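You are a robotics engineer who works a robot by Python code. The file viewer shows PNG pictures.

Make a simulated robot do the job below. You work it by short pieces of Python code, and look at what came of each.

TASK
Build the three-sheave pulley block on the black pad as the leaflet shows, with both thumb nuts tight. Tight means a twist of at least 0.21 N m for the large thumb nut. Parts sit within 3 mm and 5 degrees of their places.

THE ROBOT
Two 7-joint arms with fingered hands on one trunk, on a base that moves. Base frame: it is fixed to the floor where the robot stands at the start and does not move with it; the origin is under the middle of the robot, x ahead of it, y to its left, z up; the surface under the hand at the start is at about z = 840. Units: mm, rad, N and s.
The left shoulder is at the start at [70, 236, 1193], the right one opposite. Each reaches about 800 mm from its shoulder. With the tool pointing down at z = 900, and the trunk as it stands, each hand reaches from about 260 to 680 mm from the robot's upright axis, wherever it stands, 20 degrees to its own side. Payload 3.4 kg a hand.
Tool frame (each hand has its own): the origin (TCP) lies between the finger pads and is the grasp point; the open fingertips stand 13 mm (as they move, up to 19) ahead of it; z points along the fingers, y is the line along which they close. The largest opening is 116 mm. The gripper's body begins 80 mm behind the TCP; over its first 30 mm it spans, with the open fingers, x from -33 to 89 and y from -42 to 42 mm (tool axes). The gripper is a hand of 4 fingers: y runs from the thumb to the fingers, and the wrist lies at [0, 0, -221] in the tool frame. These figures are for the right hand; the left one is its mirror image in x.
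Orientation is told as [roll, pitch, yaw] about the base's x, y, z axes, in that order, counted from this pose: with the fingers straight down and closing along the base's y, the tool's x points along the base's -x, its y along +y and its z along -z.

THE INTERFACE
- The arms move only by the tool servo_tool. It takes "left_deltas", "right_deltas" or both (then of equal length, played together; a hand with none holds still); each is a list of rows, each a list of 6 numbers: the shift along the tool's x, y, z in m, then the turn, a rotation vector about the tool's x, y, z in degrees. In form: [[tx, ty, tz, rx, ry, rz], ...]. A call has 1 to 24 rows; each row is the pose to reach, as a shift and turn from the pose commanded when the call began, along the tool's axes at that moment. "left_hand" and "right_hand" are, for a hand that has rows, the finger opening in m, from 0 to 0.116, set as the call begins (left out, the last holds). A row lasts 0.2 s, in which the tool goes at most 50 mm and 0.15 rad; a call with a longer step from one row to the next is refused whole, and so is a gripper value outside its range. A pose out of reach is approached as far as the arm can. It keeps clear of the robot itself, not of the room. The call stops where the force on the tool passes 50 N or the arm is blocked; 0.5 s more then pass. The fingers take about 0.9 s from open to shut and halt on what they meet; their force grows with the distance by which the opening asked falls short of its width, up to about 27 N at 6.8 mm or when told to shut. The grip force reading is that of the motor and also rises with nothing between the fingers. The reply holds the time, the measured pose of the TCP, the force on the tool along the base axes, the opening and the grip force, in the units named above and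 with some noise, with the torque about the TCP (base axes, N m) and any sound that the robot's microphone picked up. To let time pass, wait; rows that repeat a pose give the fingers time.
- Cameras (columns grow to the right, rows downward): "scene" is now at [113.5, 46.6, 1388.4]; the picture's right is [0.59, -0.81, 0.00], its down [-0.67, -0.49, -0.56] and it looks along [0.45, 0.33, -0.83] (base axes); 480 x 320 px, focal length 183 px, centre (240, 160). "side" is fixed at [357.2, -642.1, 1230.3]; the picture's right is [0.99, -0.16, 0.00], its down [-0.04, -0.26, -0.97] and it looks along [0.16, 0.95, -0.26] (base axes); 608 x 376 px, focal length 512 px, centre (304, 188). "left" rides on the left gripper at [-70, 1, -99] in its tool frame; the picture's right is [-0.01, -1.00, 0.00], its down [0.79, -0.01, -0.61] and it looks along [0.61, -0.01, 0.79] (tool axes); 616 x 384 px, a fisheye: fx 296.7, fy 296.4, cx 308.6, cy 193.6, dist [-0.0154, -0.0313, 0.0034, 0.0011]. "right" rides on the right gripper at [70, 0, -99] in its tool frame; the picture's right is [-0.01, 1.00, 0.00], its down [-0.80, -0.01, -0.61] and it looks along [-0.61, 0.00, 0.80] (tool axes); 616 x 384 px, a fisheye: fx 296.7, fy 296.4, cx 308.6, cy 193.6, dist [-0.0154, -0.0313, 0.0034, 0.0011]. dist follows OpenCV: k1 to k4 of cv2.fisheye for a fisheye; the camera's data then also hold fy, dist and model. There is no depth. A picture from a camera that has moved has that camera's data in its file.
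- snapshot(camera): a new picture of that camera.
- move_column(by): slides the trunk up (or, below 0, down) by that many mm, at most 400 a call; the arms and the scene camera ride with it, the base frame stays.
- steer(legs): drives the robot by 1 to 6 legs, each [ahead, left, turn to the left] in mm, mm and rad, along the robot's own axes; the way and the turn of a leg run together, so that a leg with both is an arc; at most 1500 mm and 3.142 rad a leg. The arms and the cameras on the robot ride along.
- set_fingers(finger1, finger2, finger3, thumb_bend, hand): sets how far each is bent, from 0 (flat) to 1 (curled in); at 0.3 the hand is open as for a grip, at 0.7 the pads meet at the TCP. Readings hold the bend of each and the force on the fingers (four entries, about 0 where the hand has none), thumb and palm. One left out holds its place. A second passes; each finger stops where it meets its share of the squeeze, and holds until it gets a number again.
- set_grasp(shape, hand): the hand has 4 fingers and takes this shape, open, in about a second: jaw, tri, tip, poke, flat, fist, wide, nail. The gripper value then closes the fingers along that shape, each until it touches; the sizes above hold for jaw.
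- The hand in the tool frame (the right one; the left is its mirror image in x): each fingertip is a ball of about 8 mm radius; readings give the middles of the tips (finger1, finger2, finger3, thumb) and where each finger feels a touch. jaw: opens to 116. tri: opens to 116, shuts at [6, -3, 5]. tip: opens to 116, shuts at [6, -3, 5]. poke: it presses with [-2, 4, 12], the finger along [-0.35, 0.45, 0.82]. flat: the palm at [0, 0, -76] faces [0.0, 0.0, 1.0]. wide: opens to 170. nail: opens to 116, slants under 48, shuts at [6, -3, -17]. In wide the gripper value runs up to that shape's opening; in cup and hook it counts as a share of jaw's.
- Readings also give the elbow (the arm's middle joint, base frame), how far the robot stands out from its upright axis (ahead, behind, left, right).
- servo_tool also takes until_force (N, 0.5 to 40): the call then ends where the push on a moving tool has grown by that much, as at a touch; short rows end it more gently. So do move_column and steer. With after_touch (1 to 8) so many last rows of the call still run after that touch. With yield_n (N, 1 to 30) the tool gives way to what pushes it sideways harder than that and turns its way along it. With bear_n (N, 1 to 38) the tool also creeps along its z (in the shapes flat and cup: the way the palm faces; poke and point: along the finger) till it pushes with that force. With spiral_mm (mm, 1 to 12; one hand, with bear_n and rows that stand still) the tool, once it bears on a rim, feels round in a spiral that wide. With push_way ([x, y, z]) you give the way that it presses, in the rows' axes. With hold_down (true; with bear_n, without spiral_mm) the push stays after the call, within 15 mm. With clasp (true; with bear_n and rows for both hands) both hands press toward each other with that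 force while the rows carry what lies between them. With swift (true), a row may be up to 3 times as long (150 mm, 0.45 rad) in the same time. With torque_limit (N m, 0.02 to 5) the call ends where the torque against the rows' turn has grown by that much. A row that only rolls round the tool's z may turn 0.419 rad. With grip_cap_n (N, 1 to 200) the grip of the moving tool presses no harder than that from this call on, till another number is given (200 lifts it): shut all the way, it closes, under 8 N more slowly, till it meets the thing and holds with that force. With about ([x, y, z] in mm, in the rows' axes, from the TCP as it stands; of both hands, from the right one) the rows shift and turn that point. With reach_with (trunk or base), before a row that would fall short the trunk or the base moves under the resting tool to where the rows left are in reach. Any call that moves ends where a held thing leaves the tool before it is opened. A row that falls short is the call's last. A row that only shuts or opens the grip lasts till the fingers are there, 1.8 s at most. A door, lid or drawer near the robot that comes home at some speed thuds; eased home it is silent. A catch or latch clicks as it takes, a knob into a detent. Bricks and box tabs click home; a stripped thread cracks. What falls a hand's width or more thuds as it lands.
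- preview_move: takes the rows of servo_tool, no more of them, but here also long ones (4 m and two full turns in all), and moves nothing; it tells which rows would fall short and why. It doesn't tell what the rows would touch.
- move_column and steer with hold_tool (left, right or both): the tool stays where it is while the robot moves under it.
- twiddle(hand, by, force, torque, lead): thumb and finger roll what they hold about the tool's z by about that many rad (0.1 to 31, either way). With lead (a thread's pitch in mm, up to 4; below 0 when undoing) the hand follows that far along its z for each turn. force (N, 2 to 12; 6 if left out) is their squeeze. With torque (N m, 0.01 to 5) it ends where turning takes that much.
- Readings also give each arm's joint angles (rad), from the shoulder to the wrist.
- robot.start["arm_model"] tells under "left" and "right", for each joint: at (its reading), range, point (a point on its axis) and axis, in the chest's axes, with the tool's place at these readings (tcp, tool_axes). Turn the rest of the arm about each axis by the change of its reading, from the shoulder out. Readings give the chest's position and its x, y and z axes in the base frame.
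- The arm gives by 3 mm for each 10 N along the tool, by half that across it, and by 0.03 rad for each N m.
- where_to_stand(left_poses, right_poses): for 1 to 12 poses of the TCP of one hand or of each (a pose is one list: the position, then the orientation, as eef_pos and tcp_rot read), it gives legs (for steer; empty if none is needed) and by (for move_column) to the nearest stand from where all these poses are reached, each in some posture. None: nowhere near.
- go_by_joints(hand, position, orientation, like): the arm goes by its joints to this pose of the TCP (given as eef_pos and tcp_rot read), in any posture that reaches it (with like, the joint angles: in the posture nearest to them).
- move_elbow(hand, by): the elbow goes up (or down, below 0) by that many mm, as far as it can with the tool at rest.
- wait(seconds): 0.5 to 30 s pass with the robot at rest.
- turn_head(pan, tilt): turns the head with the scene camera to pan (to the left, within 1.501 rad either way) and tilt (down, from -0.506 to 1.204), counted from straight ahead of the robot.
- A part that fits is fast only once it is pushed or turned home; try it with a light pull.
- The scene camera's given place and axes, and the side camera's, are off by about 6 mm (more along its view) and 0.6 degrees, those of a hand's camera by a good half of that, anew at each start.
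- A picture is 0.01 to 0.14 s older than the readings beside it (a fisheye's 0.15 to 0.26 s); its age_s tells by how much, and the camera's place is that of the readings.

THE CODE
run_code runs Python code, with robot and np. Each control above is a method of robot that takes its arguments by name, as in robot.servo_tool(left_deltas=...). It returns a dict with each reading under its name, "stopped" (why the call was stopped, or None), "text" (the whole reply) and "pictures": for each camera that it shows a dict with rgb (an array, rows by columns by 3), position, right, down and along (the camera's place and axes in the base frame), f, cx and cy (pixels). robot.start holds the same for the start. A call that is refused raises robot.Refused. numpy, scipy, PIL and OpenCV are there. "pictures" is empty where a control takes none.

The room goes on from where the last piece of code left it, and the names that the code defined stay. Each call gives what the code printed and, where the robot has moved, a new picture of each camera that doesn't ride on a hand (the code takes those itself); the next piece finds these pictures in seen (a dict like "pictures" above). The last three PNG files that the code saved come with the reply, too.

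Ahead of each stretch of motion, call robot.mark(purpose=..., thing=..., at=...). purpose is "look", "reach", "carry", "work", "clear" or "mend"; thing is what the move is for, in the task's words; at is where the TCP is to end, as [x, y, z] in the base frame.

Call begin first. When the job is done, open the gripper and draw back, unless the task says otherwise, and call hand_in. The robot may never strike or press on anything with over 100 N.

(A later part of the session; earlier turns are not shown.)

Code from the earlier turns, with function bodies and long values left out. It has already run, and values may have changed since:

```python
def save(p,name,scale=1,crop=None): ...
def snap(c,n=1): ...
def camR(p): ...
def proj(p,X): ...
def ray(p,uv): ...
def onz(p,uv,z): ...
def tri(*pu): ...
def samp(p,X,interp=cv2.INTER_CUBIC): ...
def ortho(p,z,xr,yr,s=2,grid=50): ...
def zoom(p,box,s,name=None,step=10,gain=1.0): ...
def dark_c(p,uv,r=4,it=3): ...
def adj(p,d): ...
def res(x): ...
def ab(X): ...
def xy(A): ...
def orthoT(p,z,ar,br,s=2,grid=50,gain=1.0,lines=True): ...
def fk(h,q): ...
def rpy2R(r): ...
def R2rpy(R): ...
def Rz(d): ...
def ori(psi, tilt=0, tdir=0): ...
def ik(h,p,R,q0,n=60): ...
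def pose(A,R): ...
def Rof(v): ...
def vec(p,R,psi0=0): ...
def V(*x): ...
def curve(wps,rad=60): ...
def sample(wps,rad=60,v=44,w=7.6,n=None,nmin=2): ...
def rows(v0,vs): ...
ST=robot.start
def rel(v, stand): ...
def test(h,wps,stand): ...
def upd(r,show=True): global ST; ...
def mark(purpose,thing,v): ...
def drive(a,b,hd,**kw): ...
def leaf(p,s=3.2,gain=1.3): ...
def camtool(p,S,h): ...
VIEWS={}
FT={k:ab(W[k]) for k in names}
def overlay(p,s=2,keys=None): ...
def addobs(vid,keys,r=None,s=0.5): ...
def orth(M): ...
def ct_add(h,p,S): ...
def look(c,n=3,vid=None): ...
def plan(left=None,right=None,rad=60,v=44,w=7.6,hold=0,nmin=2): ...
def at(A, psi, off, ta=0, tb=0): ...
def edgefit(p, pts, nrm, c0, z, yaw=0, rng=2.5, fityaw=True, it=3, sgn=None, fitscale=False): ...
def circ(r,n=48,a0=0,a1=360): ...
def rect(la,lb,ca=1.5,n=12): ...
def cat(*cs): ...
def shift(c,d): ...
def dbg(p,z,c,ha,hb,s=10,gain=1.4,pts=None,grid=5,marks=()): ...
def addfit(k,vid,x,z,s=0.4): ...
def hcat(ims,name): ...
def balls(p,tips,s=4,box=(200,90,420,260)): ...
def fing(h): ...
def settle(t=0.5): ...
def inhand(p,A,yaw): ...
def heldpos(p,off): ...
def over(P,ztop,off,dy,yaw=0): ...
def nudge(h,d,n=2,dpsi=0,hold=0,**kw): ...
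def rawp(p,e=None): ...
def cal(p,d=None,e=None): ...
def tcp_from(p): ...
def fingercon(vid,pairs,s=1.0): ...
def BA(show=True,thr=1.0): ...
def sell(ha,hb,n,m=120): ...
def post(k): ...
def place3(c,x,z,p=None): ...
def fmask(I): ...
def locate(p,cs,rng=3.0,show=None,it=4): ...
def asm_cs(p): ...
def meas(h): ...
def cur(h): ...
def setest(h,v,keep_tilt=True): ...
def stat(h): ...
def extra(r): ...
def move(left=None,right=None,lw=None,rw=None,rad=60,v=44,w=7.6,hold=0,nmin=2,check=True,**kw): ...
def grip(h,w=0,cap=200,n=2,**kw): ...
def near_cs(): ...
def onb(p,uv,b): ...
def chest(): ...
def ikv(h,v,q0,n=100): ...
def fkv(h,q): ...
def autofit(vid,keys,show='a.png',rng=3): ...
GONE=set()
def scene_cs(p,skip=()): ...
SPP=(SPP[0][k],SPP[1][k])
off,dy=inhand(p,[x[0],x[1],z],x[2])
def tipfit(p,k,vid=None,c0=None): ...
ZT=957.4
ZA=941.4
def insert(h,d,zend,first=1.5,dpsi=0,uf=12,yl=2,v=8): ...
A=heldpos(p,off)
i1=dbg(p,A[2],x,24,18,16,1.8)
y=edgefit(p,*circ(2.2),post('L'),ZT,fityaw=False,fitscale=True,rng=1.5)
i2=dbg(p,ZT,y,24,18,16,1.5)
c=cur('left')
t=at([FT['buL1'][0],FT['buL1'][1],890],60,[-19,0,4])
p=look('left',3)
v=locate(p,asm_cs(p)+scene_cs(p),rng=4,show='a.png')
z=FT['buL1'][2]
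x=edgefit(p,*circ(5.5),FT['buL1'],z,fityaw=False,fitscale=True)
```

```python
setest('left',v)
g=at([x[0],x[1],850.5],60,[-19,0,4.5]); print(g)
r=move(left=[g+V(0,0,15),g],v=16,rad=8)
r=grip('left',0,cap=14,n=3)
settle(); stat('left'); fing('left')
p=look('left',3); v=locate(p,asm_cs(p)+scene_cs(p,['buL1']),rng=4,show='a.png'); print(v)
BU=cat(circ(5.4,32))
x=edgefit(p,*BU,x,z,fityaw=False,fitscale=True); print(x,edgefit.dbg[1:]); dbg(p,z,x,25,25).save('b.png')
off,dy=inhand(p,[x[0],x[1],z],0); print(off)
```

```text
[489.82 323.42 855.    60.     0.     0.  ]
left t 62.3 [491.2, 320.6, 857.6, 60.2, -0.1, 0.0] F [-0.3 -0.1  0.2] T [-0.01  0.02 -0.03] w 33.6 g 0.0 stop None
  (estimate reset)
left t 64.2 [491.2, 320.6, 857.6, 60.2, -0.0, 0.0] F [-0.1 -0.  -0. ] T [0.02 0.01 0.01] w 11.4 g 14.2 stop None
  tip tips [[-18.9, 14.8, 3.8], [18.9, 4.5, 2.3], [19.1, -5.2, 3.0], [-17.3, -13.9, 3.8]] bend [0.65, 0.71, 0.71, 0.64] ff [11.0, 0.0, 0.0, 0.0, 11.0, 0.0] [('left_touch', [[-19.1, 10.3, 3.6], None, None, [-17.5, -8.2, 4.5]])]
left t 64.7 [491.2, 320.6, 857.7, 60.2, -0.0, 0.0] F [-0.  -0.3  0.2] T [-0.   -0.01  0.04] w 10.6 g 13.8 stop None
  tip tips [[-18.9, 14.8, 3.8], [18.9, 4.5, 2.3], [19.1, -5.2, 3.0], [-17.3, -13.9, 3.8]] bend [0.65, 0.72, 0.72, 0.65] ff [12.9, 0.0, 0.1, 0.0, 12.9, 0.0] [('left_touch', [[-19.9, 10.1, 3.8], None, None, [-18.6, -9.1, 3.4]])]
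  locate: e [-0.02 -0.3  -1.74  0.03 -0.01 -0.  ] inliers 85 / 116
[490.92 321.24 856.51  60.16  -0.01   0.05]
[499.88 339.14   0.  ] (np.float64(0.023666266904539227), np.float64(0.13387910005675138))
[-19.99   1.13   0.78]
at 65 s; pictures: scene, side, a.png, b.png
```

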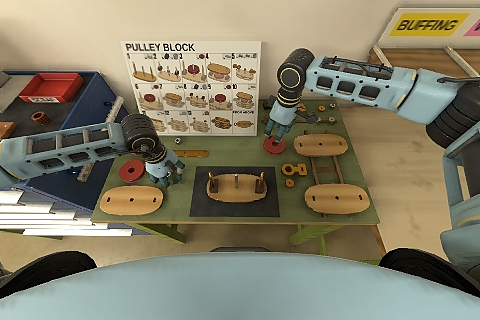

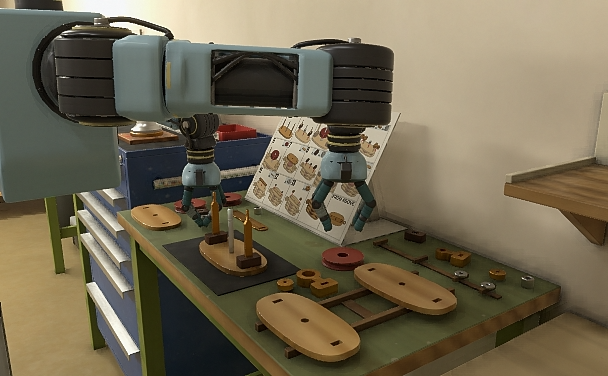

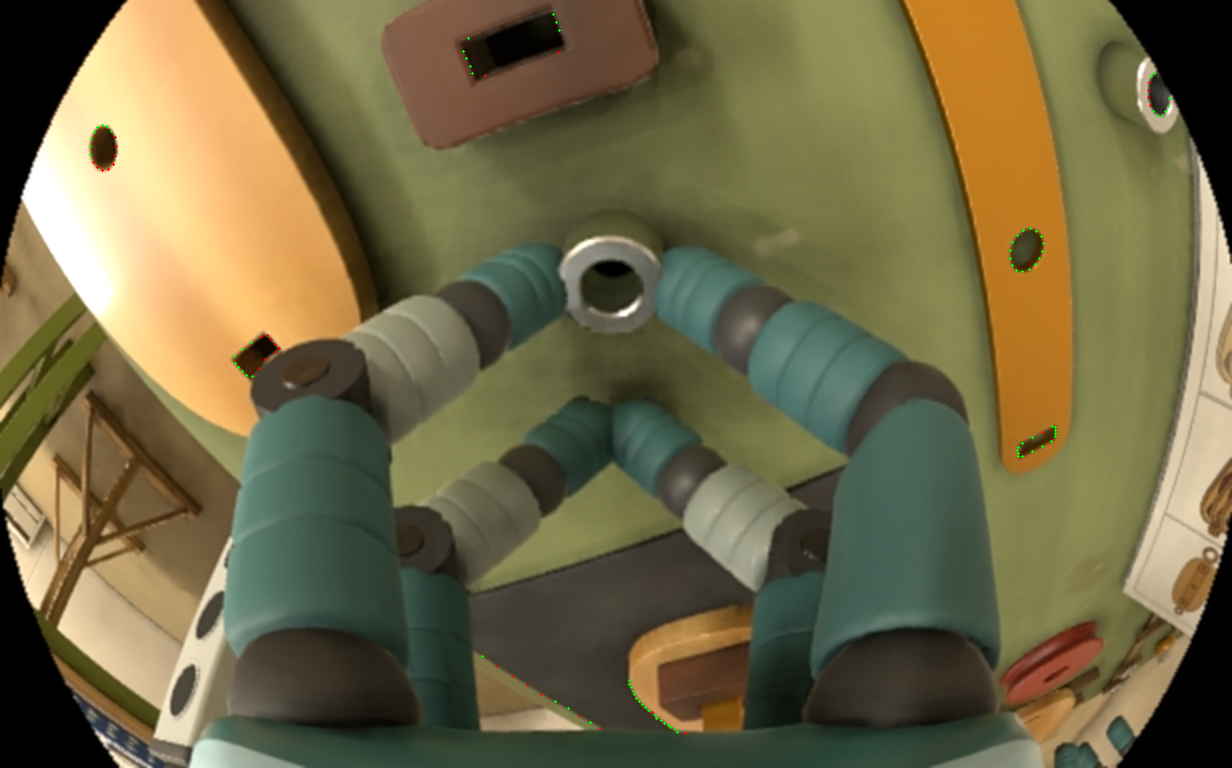

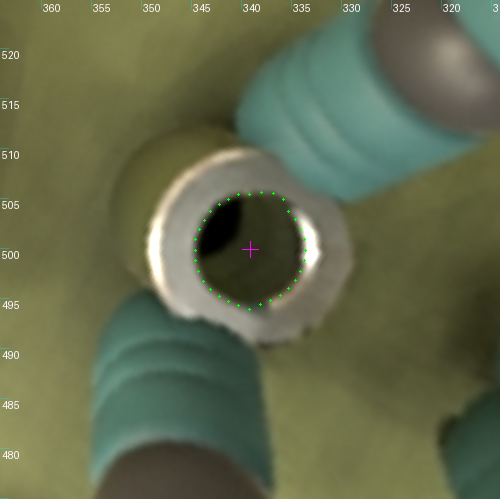

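```python
setest('left',v); GONE.add('buL1')
t=at(np.r_[post('C'),ZA+15.8+4.5],60,off); print(t)
mark('carry','bush',t-V(0,0,93))
c=cur('left')
r=move(left=[V(c[0]-2,c[1]-10,985,60),V(t[0],t[1]+4,985,60),t],rad=[60,18],hold=2); fing('left')
p=look('left',3); v=locate(p,asm_cs(p)+scene_cs(p),rng=4,show='a.png'); print(v)
A=heldpos(p,off); x=edgefit(p,*BU,A,A[2],fityaw=False,fitscale=True); print(A,x,edgefit.dbg[1:],post('C')); dbg(p,A[2],x,25,25).save('b.png')
zoom(look('side',2),(180,160,290,270),8,'c.png',gain=1.3)
```

```text
[448.89  95.83 962.48  60.     0.     0.  ]
left t 67.6 [446.1, 95.2, 963.9, 59.8, 0.1, -0.1] F [ 0.4 -0.3 -0.3] T [-0.03 -0.02 -0.03] w 10.7 g 14.4 stop None
  tip tips [[-18.9, 14.8, 3.8], [18.9, 4.5, 2.3], [19.1, -5.2, 3.0], [-17.3, -13.9, 3.8]] bend [0.65, 0.72, 0.72, 0.65] ff [12.7, 0.0, 0.1, 0.0, 12.8, 0.0] [('left_touch', [[-19.0, 9.5, 4.0], None, None, [-17.7, -8.8, 4.0]])]
  locate: e [ 0.2  -0.83 -0.53 -0.01 -0.01 -0.02] inliers 119 / 160
[447.31  94.6  963.26  59.72   0.1   -0.04]
[456.41 112.43 962.48] [456.28 112.45   0.  ] (np.float64(0.10444334416410139), np.float64(0.22512474988419479)) [457.9 113.7]
at 68 s; pictures: scene, side, a.png, b.png, c.png
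```

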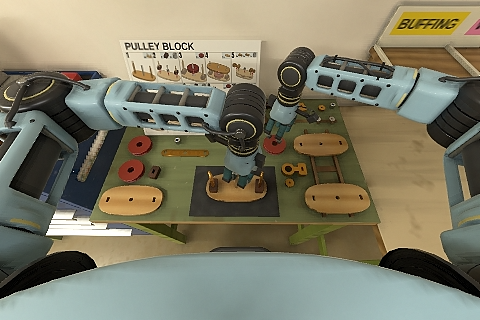

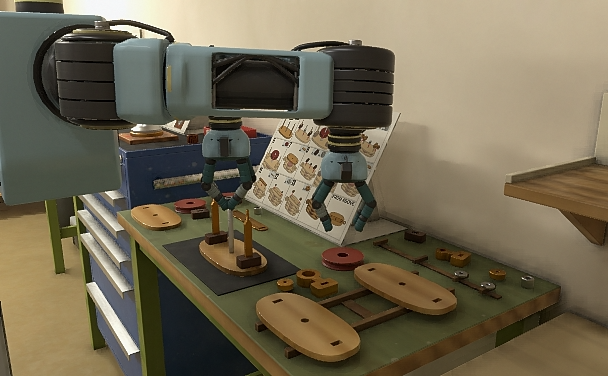

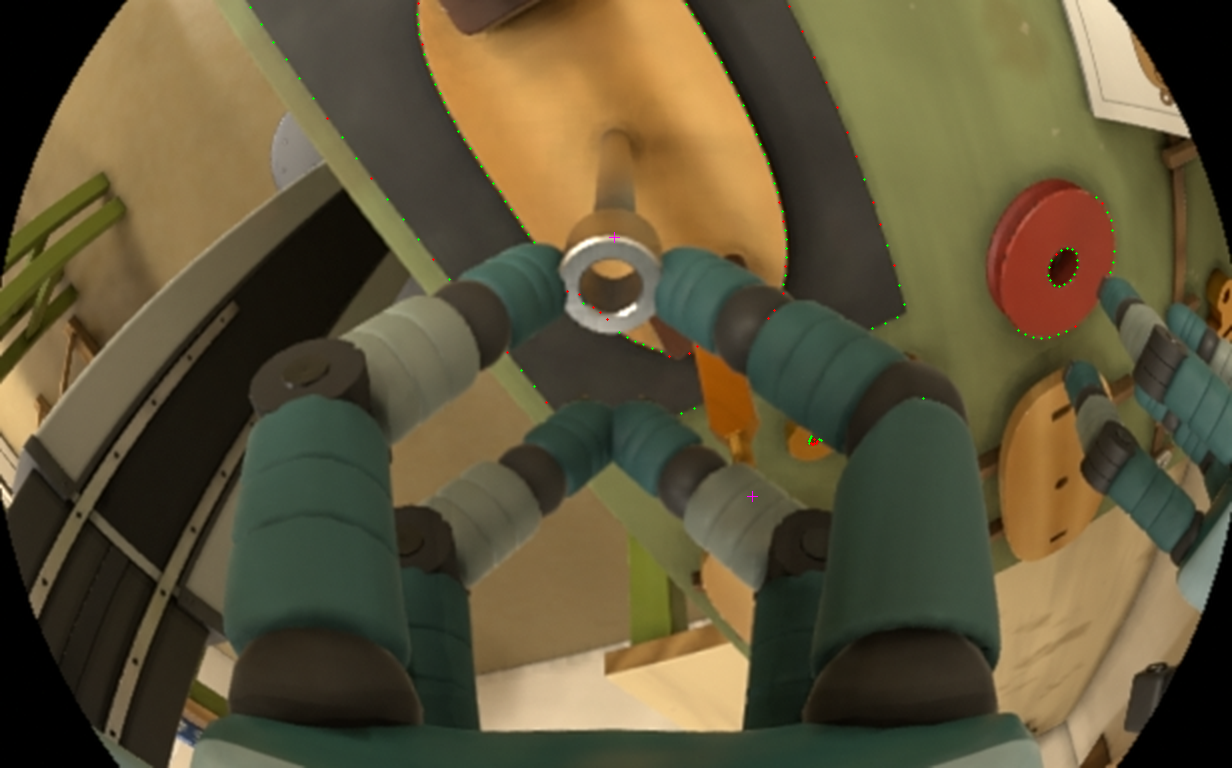

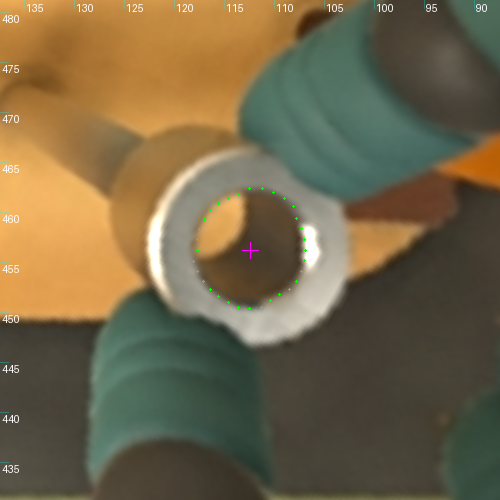

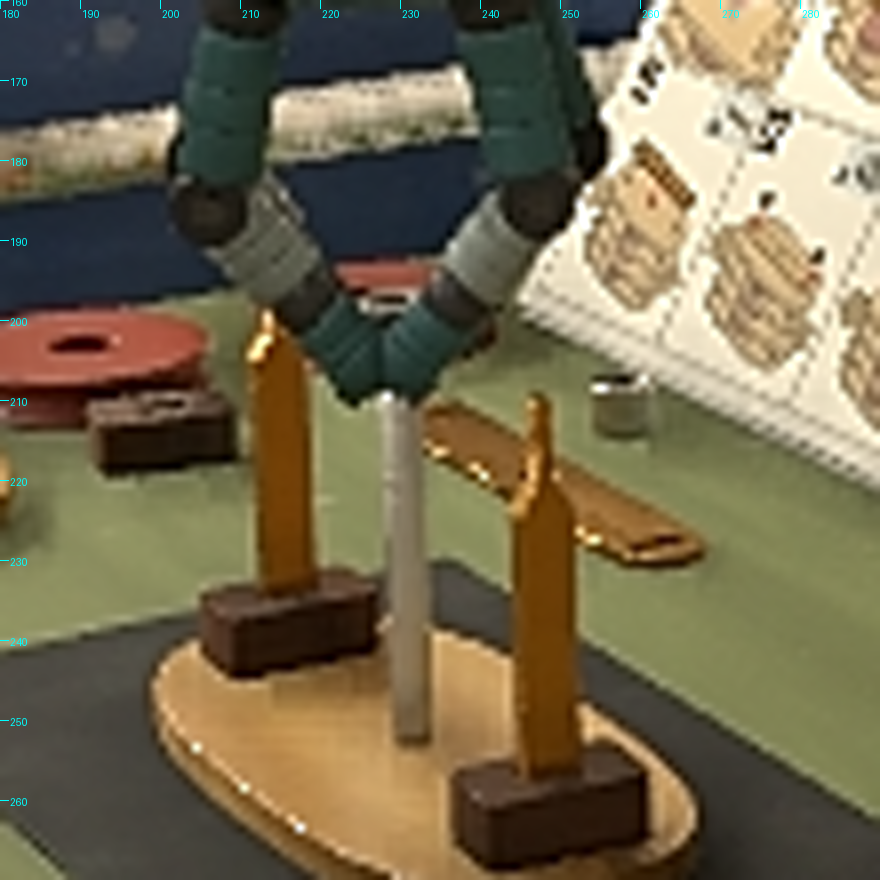

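```python
setest('left',v)
r=insert('left',post('C')-x[:2],868.5,first=3,uf=8)
p=look('left',2); save(p,'a.png',2); zoom(look('side',2),(180,170,290,290),8,'b.png',gain=1.3)
v=locate(p,asm_cs(p)+scene_cs(p),rng=4); print(v,heldpos(p,off))
```

```text
left t 72.2 [448.0, 96.7, 868.8, 59.8, 0.1, -0.1] F [-0.2 -2.   1.3] T [ 0.03 -0.05 -0.01] w 10.7 g 14.5 stop None
  tip tips [[-18.9, 14.8, 3.8], [18.9, 4.5, 2.3], [19.1, -5.2, 3.0], [-17.3, -13.9, 3.8]] bend [0.65, 0.72, 0.72, 0.65] ff [12.8, 0.0, 0.0, 0.1, 13.2, 0.1] [('left_touch', [[-18.9, 9.8, 3.9], None, None, [-18.5, -8.9, 4.2]])]
  locate: e [ 0.25 -0.49  2.27 -0.01 -0.   -0.01] inliers 74 / 132
[448.73  96.23 871.23  59.73   0.05   0.01] [457.82 114.06 870.46]
at 72 s; pictures: scene, side, a.png, b.png
```

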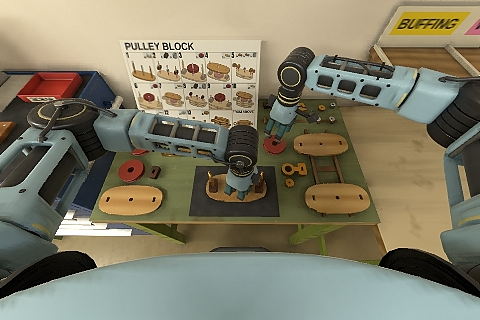

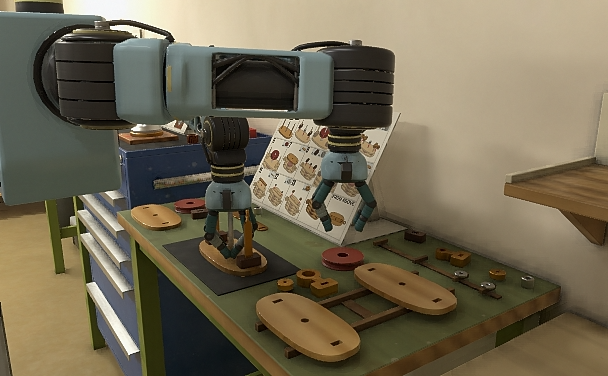

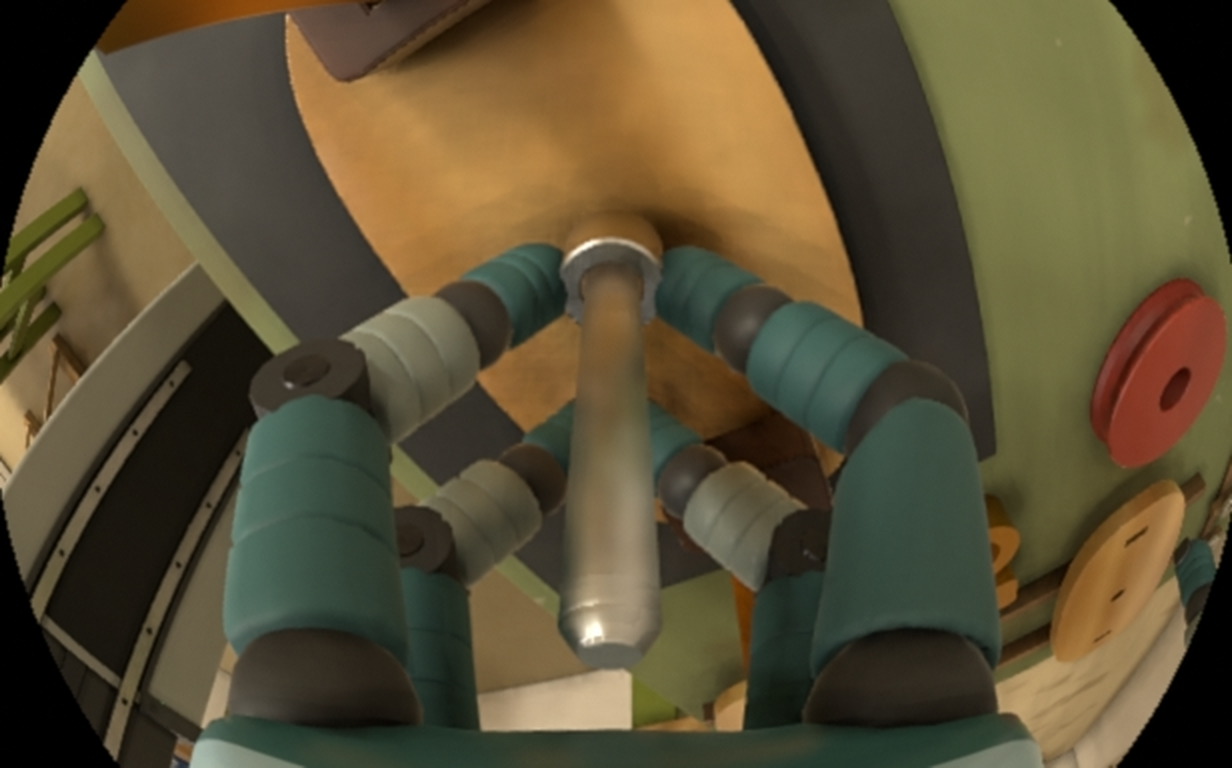

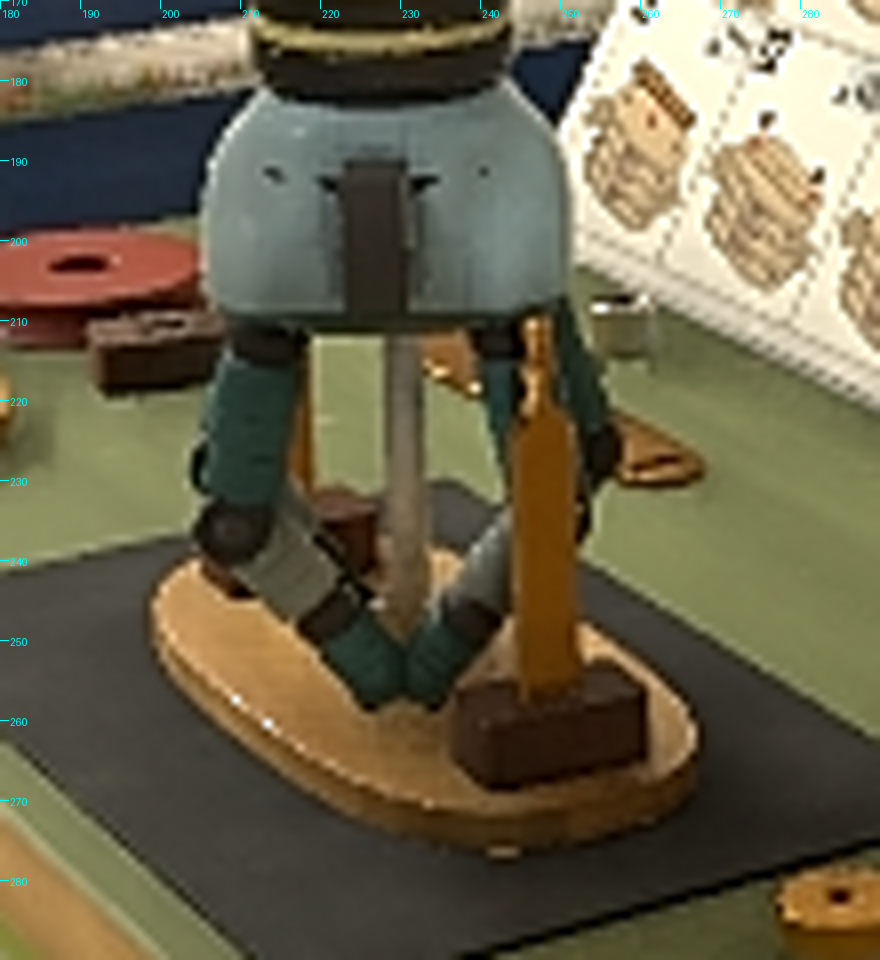

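```python
setest('left',v)
mark('clear','bush',cur('left'))
r=grip('left',31,n=2)
pr=look('right',3); vr=locate(pr,asm_cs(pr)+scene_cs(pr),rng=4); print(vr,cur('right')); setest('right',vr)
zs=FT['shR'][2]; xs=edgefit(pr,*circ(10.5),FT['shR'],zs,fityaw=False,fitscale=True); print(xs)
g=V(xs[0],xs[1],854.5,55)
c=cur('left'); LB=dict(psi=45,ta=-3.5,tb=-3.5)
tl=at([FT['buL2'][0],FT['buL2'][1],897],45,[-19,0,4.5],-3.5,-3.5)
mark('reach','sheave',g)
r=move(left=[V(c[0],c[1],1000,c[3]),V(tl[0]-25,tl[1]-30,985,47,-3,-3),tl],right=[g+V(0,0,35),g],rw=88,rad=25,hold=1)
r=grip('right',0,cap=14,n=3)
settle(); stat('right'); fing('right')
p=look('right',3); v=locate(p,asm_cs(p)+scene_cs(p,['shR']),rng=4,show='a.png'); print(v)
SH=cat(circ(10.5,32),circ(39.8,24,-35,35),circ(39.8,24,145,215))
def shfit(p,c,z,psi):
    x=edgefit(p,*circ(10.5,40),c,z,fityaw=False,fitscale=True); h=edgefit.dbg
    y=edgefit(p,*circ(39.8,90),x,z,fityaw=False,fitscale=True,rng=2); print('  hole',x,h[1:],'rim',y,edgefit.dbg[1:]); edgefit.dbg=(np.vstack([h[0],edgefit.dbg[0]]),)+h[1:]
    return x
x=shfit(p,xs,zs,55); dbg(p,zs,x,55,55,6).save('b.png')
```

```text
left t 73.6 [449.2, 96.1, 868.1, 59.8, 0.1, -0.1] F [ 0.4 -0.5  0.5] T [-0.   -0.03 -0.02] w 31.1 g 0.0 stop None
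  tip tips [[-19.3, 24.7, 5.3], [18.5, 23.4, 3.7], [17.9, -23.2, 4.1], [-17.7, -24.5, 6.1]] bend [0.59, 0.6, 0.59, 0.59] ff [0.0, 0.1, 0.0, 0.1, 0.0, 0.0] []
  locate: e [-0.63  0.07 -0.46 -0.1  -0.06 -0.01] inliers 99 / 136
[620.14 -23.38 923.82  54.95  -0.    -0.12] [619.75 -21.64 924.35  54.89   0.     0.  ]
[623.44 -21.18   0.  ]
left t 77.3 [623.8, 319.0, 901.6, 45.2, -3.3, -3.6] F [ 0.6  0.4 -0.1] T [0.02 0.01 0.  ] w 31.1 g 0.1 stop None
right t 77.3 [622.0, -21.6, 855.6, 55.0, -0.0, -0.1] F [0.2 0.4 0.6] T [-0.02 -0.01  0.04] w 89.0 g 0.1 stop None
right t 79.1 [622.1, -21.5, 855.3, 55.0, -0.0, -0.1] F [ 0.1 -0.   0.1] T [0.02 0.   0.03] w 64.0 g 14.4 stop None
  tip tips [[19.1, 41.2, 5.4], [-18.8, 41.1, 5.1], [-18.9, -39.5, 5.0], [18.1, -40.2, 4.6]] bend [0.47, 0.47, 0.48, 0.48] ff [12.4, 12.4, 11.8, 0.0, 12.8, 0.0] [('right_touch', [[17.4, 35.8, 5.5], [-16.4, 36.3, 5.5], [-16.9, -35.1, 4.3], [17.5, -34.9, 5.4]])]
right t 79.6 [622.1, -21.6, 855.3, 55.0, -0.0, -0.1] F [0.2 0.2 0.2] T [ 0.03 -0.01  0.02] w 64.0 g 14.4 stop None
  tip tips [[19.1, 41.2, 5.4], [-18.8, 41.1, 5.1], [-18.9, -39.5, 5.0], [18.1, -40.2, 4.6]] bend [0.47, 0.47, 0.48, 0.48] ff [12.5, 12.5, 11.8, 0.1, 12.9, 0.0] [('right_touch', [[16.8, 35.7, 4.5], [-17.7, 36.9, 5.3], [-17.1, -34.8, 5.5], [17.0, -35.2, 5.0]])]
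  locate: e [ 1.75  0.22 -1.82 -0.04 -0.04 -0.03] inliers 24 / 36
[623.04 -20.55 853.69  54.88  -0.14  -0.09]
  hole [622.13 -21.04   0.  ] (np.float64(0.009109684145046742), np.float64(-0.1566156165007875)) rim [622.05 -21.33   0.  ] (np.float64(0.19035001997756434), np.float64(-0.5583566729498435))
at 80 s; pictures: scene, side, a.png, b.png
```

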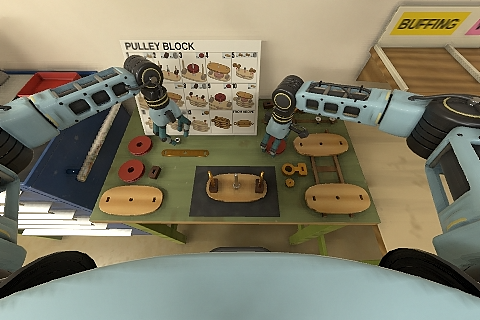

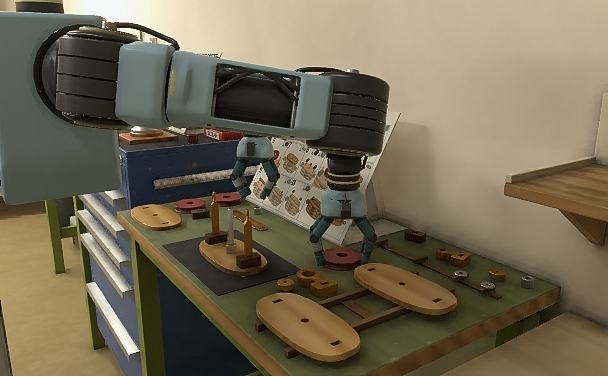

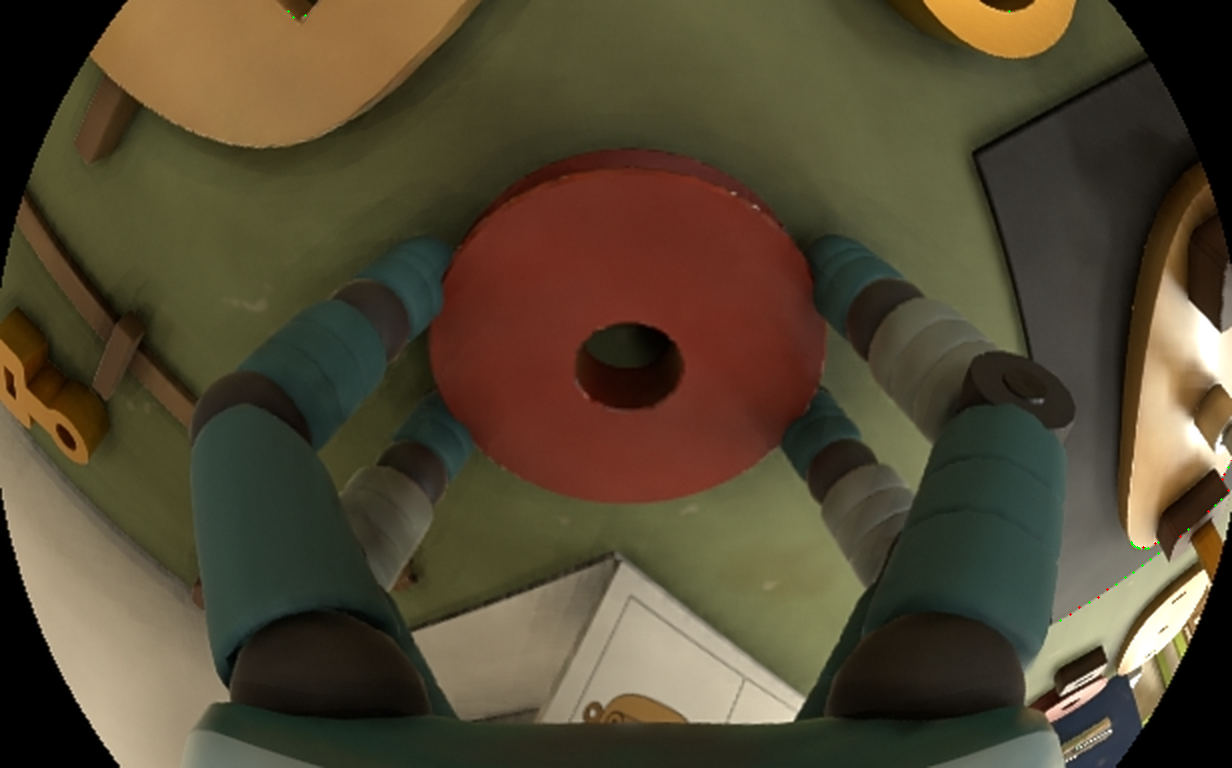

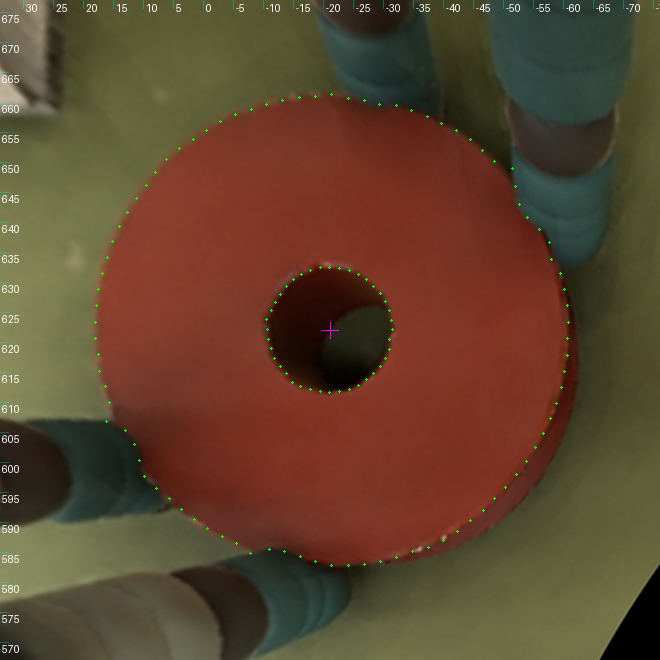

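```python
cz=cal(p)['position'][2]; zt=cz-(cz-zs)*39.85/39.25
x=shfit(p,x,zt,55); off,dy=inhand(p,[x[0],x[1],zt],0); print(zt,off)
v[2]+=zs-zt; setest('right',v); GONE.add('shR')
t=at(np.r_[post('C'),868.7+15.5+4],55,off); print(t)
mark('carry','sheave',t-V(0,0,18))
c=cur('right')
r=move(right=[V(c[0]-5,c[1]+4,985,55),V(t[0],t[1],992,55),V(t[0],t[1],950,55),t],rad=[70,20,5],v=36,hold=2); fing('right')
p=look('right',3); v=locate(p,asm_cs(p)+scene_cs(p),rng=4,show='a.png'); print(v)
A=heldpos(p,off); x=shfit(p,A,A[2],55); print(A,x,post('C')); dbg(p,A[2],x,25,25,14,1.8).save('b.png')
zoom(look('side',2),(180,170,290,290),8,'c.png',gain=1.3)
```

```text
hole [622.71 -20.2    0.  ] (np.float64(0.01766977662621106), np.float64(0.0009645009278136784)) rim [622.63 -20.5    0.  ] (np.float64(0.18687241616298572), np.float64(0.04076608559812906))
854.0346394952176 [-0.1   0.47 -0.34]
[458.23 113.35 887.86  55.     0.     0.  ]
right t 82.7 [459.5, 112.4, 887.8, 55.0, 0.0, -0.3] F [ 0.6  0.5 -1.4] T [-0.01  0.02  0.01] w 63.9 g 14.2 stop None
  tip tips [[19.1, 41.2, 5.4], [-18.8, 41.1, 5.1], [-18.9, -39.5, 5.0], [18.1, -40.2, 4.6]] bend [0.47, 0.47, 0.48, 0.48] ff [12.6, 12.6, 12.0, 0.0, 13.0, 0.1] [('right_touch', [[17.1, 36.4, 4.9], [-17.1, 36.5, 4.5], [-16.6, -35.0, 5.9], [17.4, -35.1, 5.4]])]
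  locate: e [-0.31 -0.45  1.43 -0.02  0.01  0.02] inliers 80 / 132
[458.9  112.62 889.21  54.99  -0.07  -0.27]
  hole [458.56 113.51   0.  ] (np.float64(0.11594507160728176), np.float64(0.17330617805772855)) rim [458.63 112.7    0.  ] (np.float64(0.20454582169400604), np.float64(0.09381539947840335))
[458.57 112.98 889.55] [458.56 113.51   0.  ] [457.9 113.7]
at 83 s; pictures: scene, side, a.png, b.png, c.png
```

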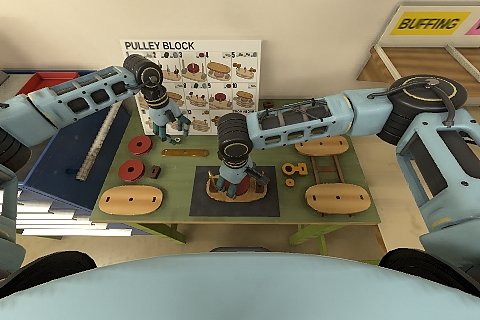

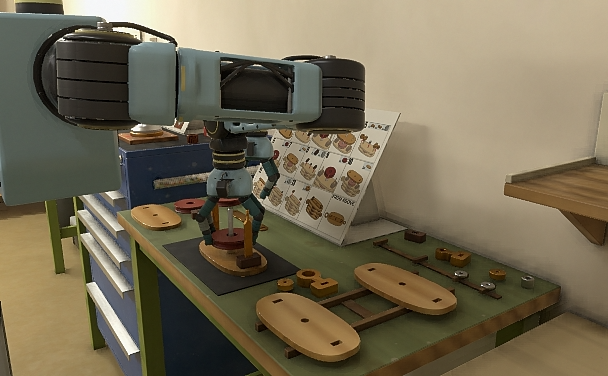

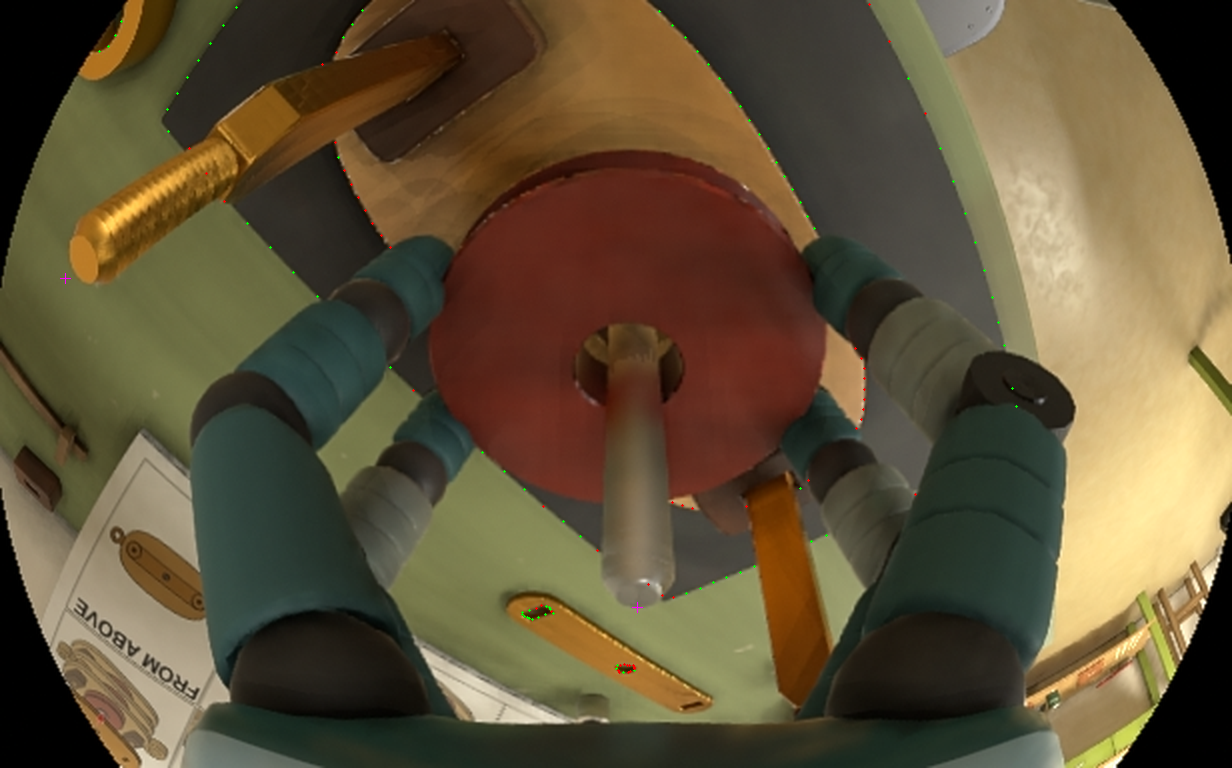

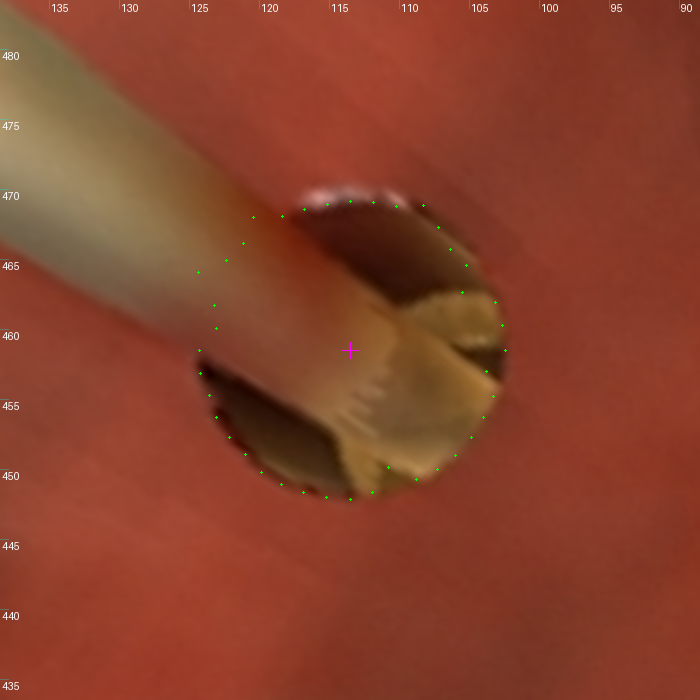

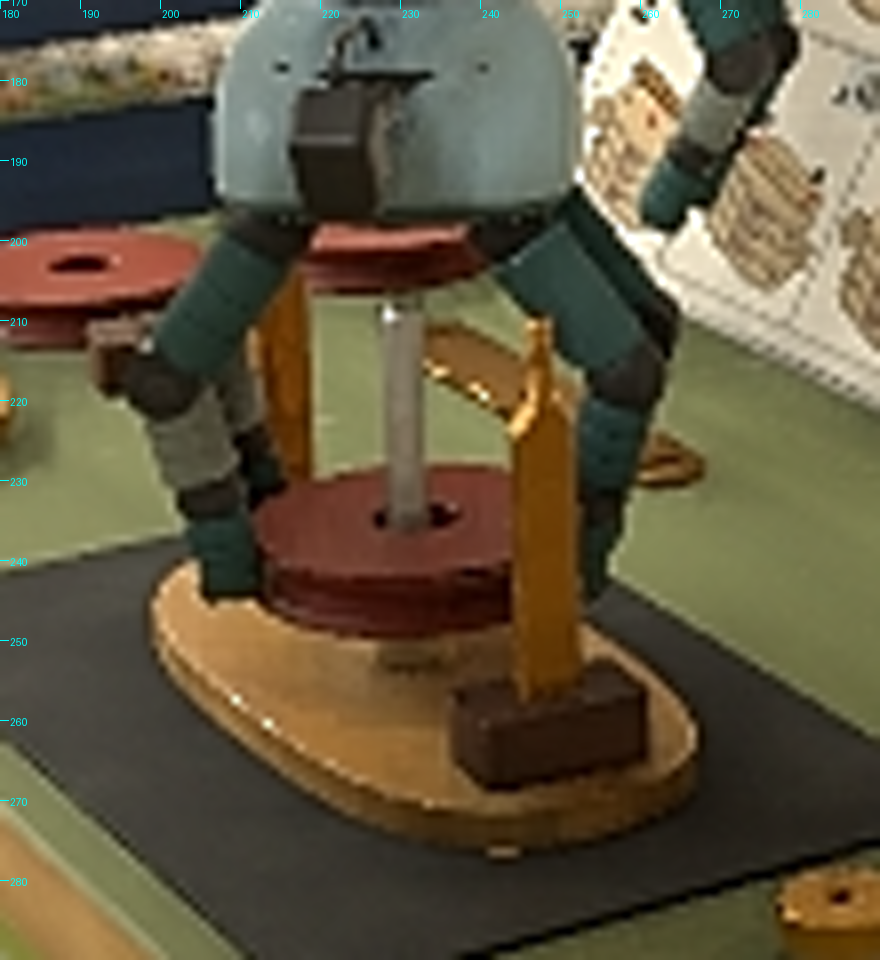

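```python
VIEWS['right7']=p
setest('right',v)
r=insert('right',np.array([-0.6,0.5]),868.3,first=2,uf=6,v=5)
p=look('right',2); save(p,'a.png',2); zoom(look('side',2),(180,170,290,290),8,'b.png',gain=1.3)
v=locate(p,asm_cs(p)+scene_cs(p),rng=4); print(v,heldpos(p,off))
```

```text
right t 84.2 [458.5, 112.6, 883.3, 55.0, -0.0, -0.1] F [ 0.6 -0.8 -1. ] T [ 0.02  0.   -0.01] w 64.0 g 13.6 stop stopped in row 5 (right hand): the force on the tool changed by as much as was asked; the commanded pose now lies on the row's line, as far along as the tool got
["stopped in row 5 (right hand): the force on the tool changed by as much as was asked; the commanded pose now lies on the row's line, as far along as the tool got"]
  tip tips [[19.1, 41.2, 5.4], [-18.8, 41.1, 5.1], [-18.9, -39.5, 5.0], [19.4, -40.0, 4.0]] bend [0.47, 0.48, 0.48, 0.48] ff [13.6, 13.9, 13.3, 0.0, 14.1, 0.1] [('right_touch', [[17.5, 36.7, 5.0], [-16.4, 35.0, 4.5], [-17.2, -34.9, 3.8], [17.5, -34.8, 3.8]])]
  locate: e [ 0.03  0.25 -3.52 -0.01  0.02  0.03] inliers 71 / 114
[458.17 113.21 879.72  54.93  -0.11  -0.09] [457.84 113.57 880.06]
at 84 s; pictures: scene, side, a.png, b.png
```

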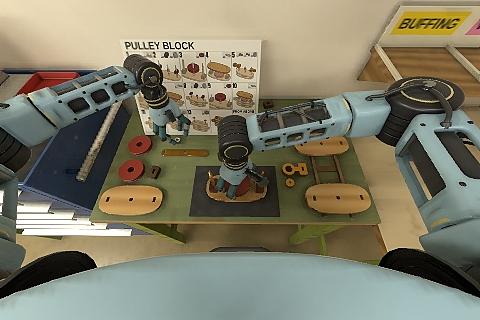

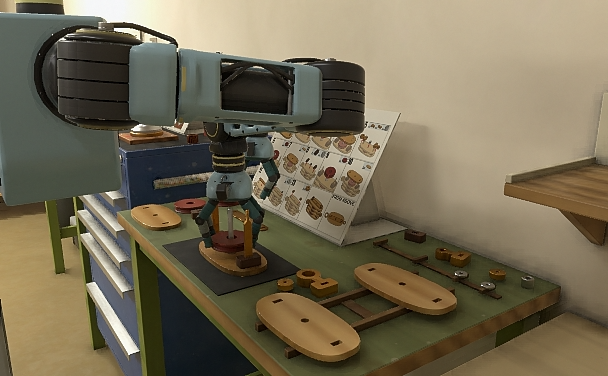

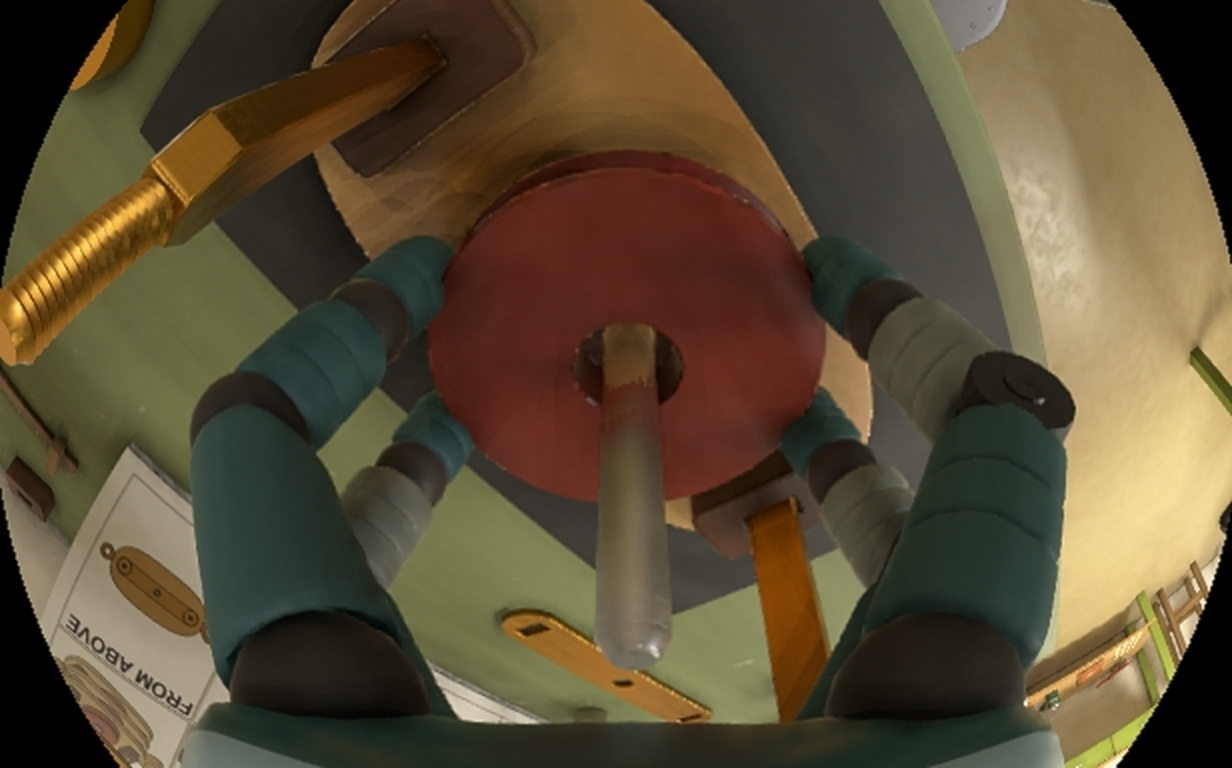

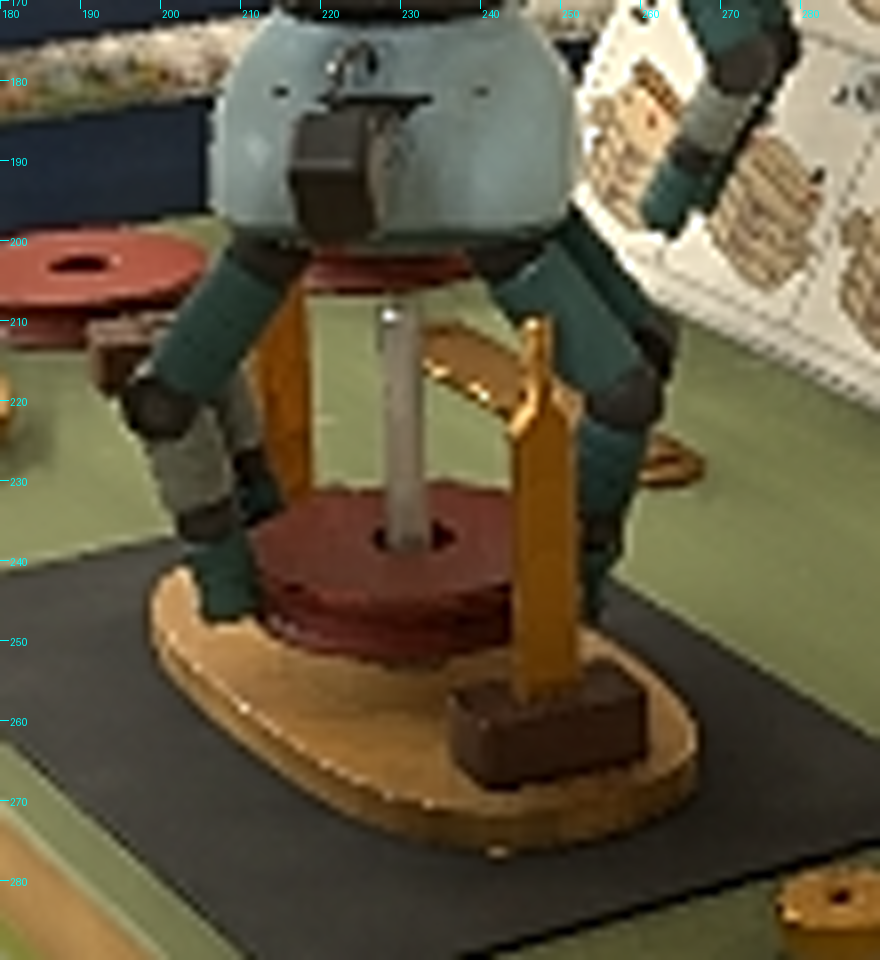

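```python
def spiral(h,mm=3,bear=6,n=3,**kw):
    r=upd(robot.servo_tool(**{h+'_deltas':[[0]*6]*n},bear_n=bear,spiral_mm=mm,**kw)); m=stat(h); extra(r); fing(h); setest(h,m); return r
p8=p
mark('work','sheave',V(458,113.5,868))
r=spiral('right',3,6)
p=look('right',2); save(p,'a.png',2); zoom(look('side',2),(180,170,290,290),8,'b.png',gain=1.3)
```

```text
right t 103.0 [459.5, 110.4, 866.8, 54.9, 0.1, -0.1] F [-0.   0.1  2.1] T [0.04 0.01 0.  ] w 63.9 g 13.9 stop None
['the right tool went since the first touch: [1.6, -1.4, 0.1]']
  tip tips [[19.1, 41.2, 5.4], [-18.8, 41.1, 5.1], [-18.9, -39.5, 5.0], [19.4, -40.0, 4.0]] bend [0.47, 0.48, 0.48, 0.48] ff [12.7, 14.1, 14.1, 0.0, 14.3, 0.1] [('right_touch', [[16.9, 35.9, 4.5], [-18.0, 36.3, 5.5], [-16.5, -34.9, 5.8], [17.3, -34.8, 3.6]])]
at 103 s; pictures: scene, side, a.png, b.png
```

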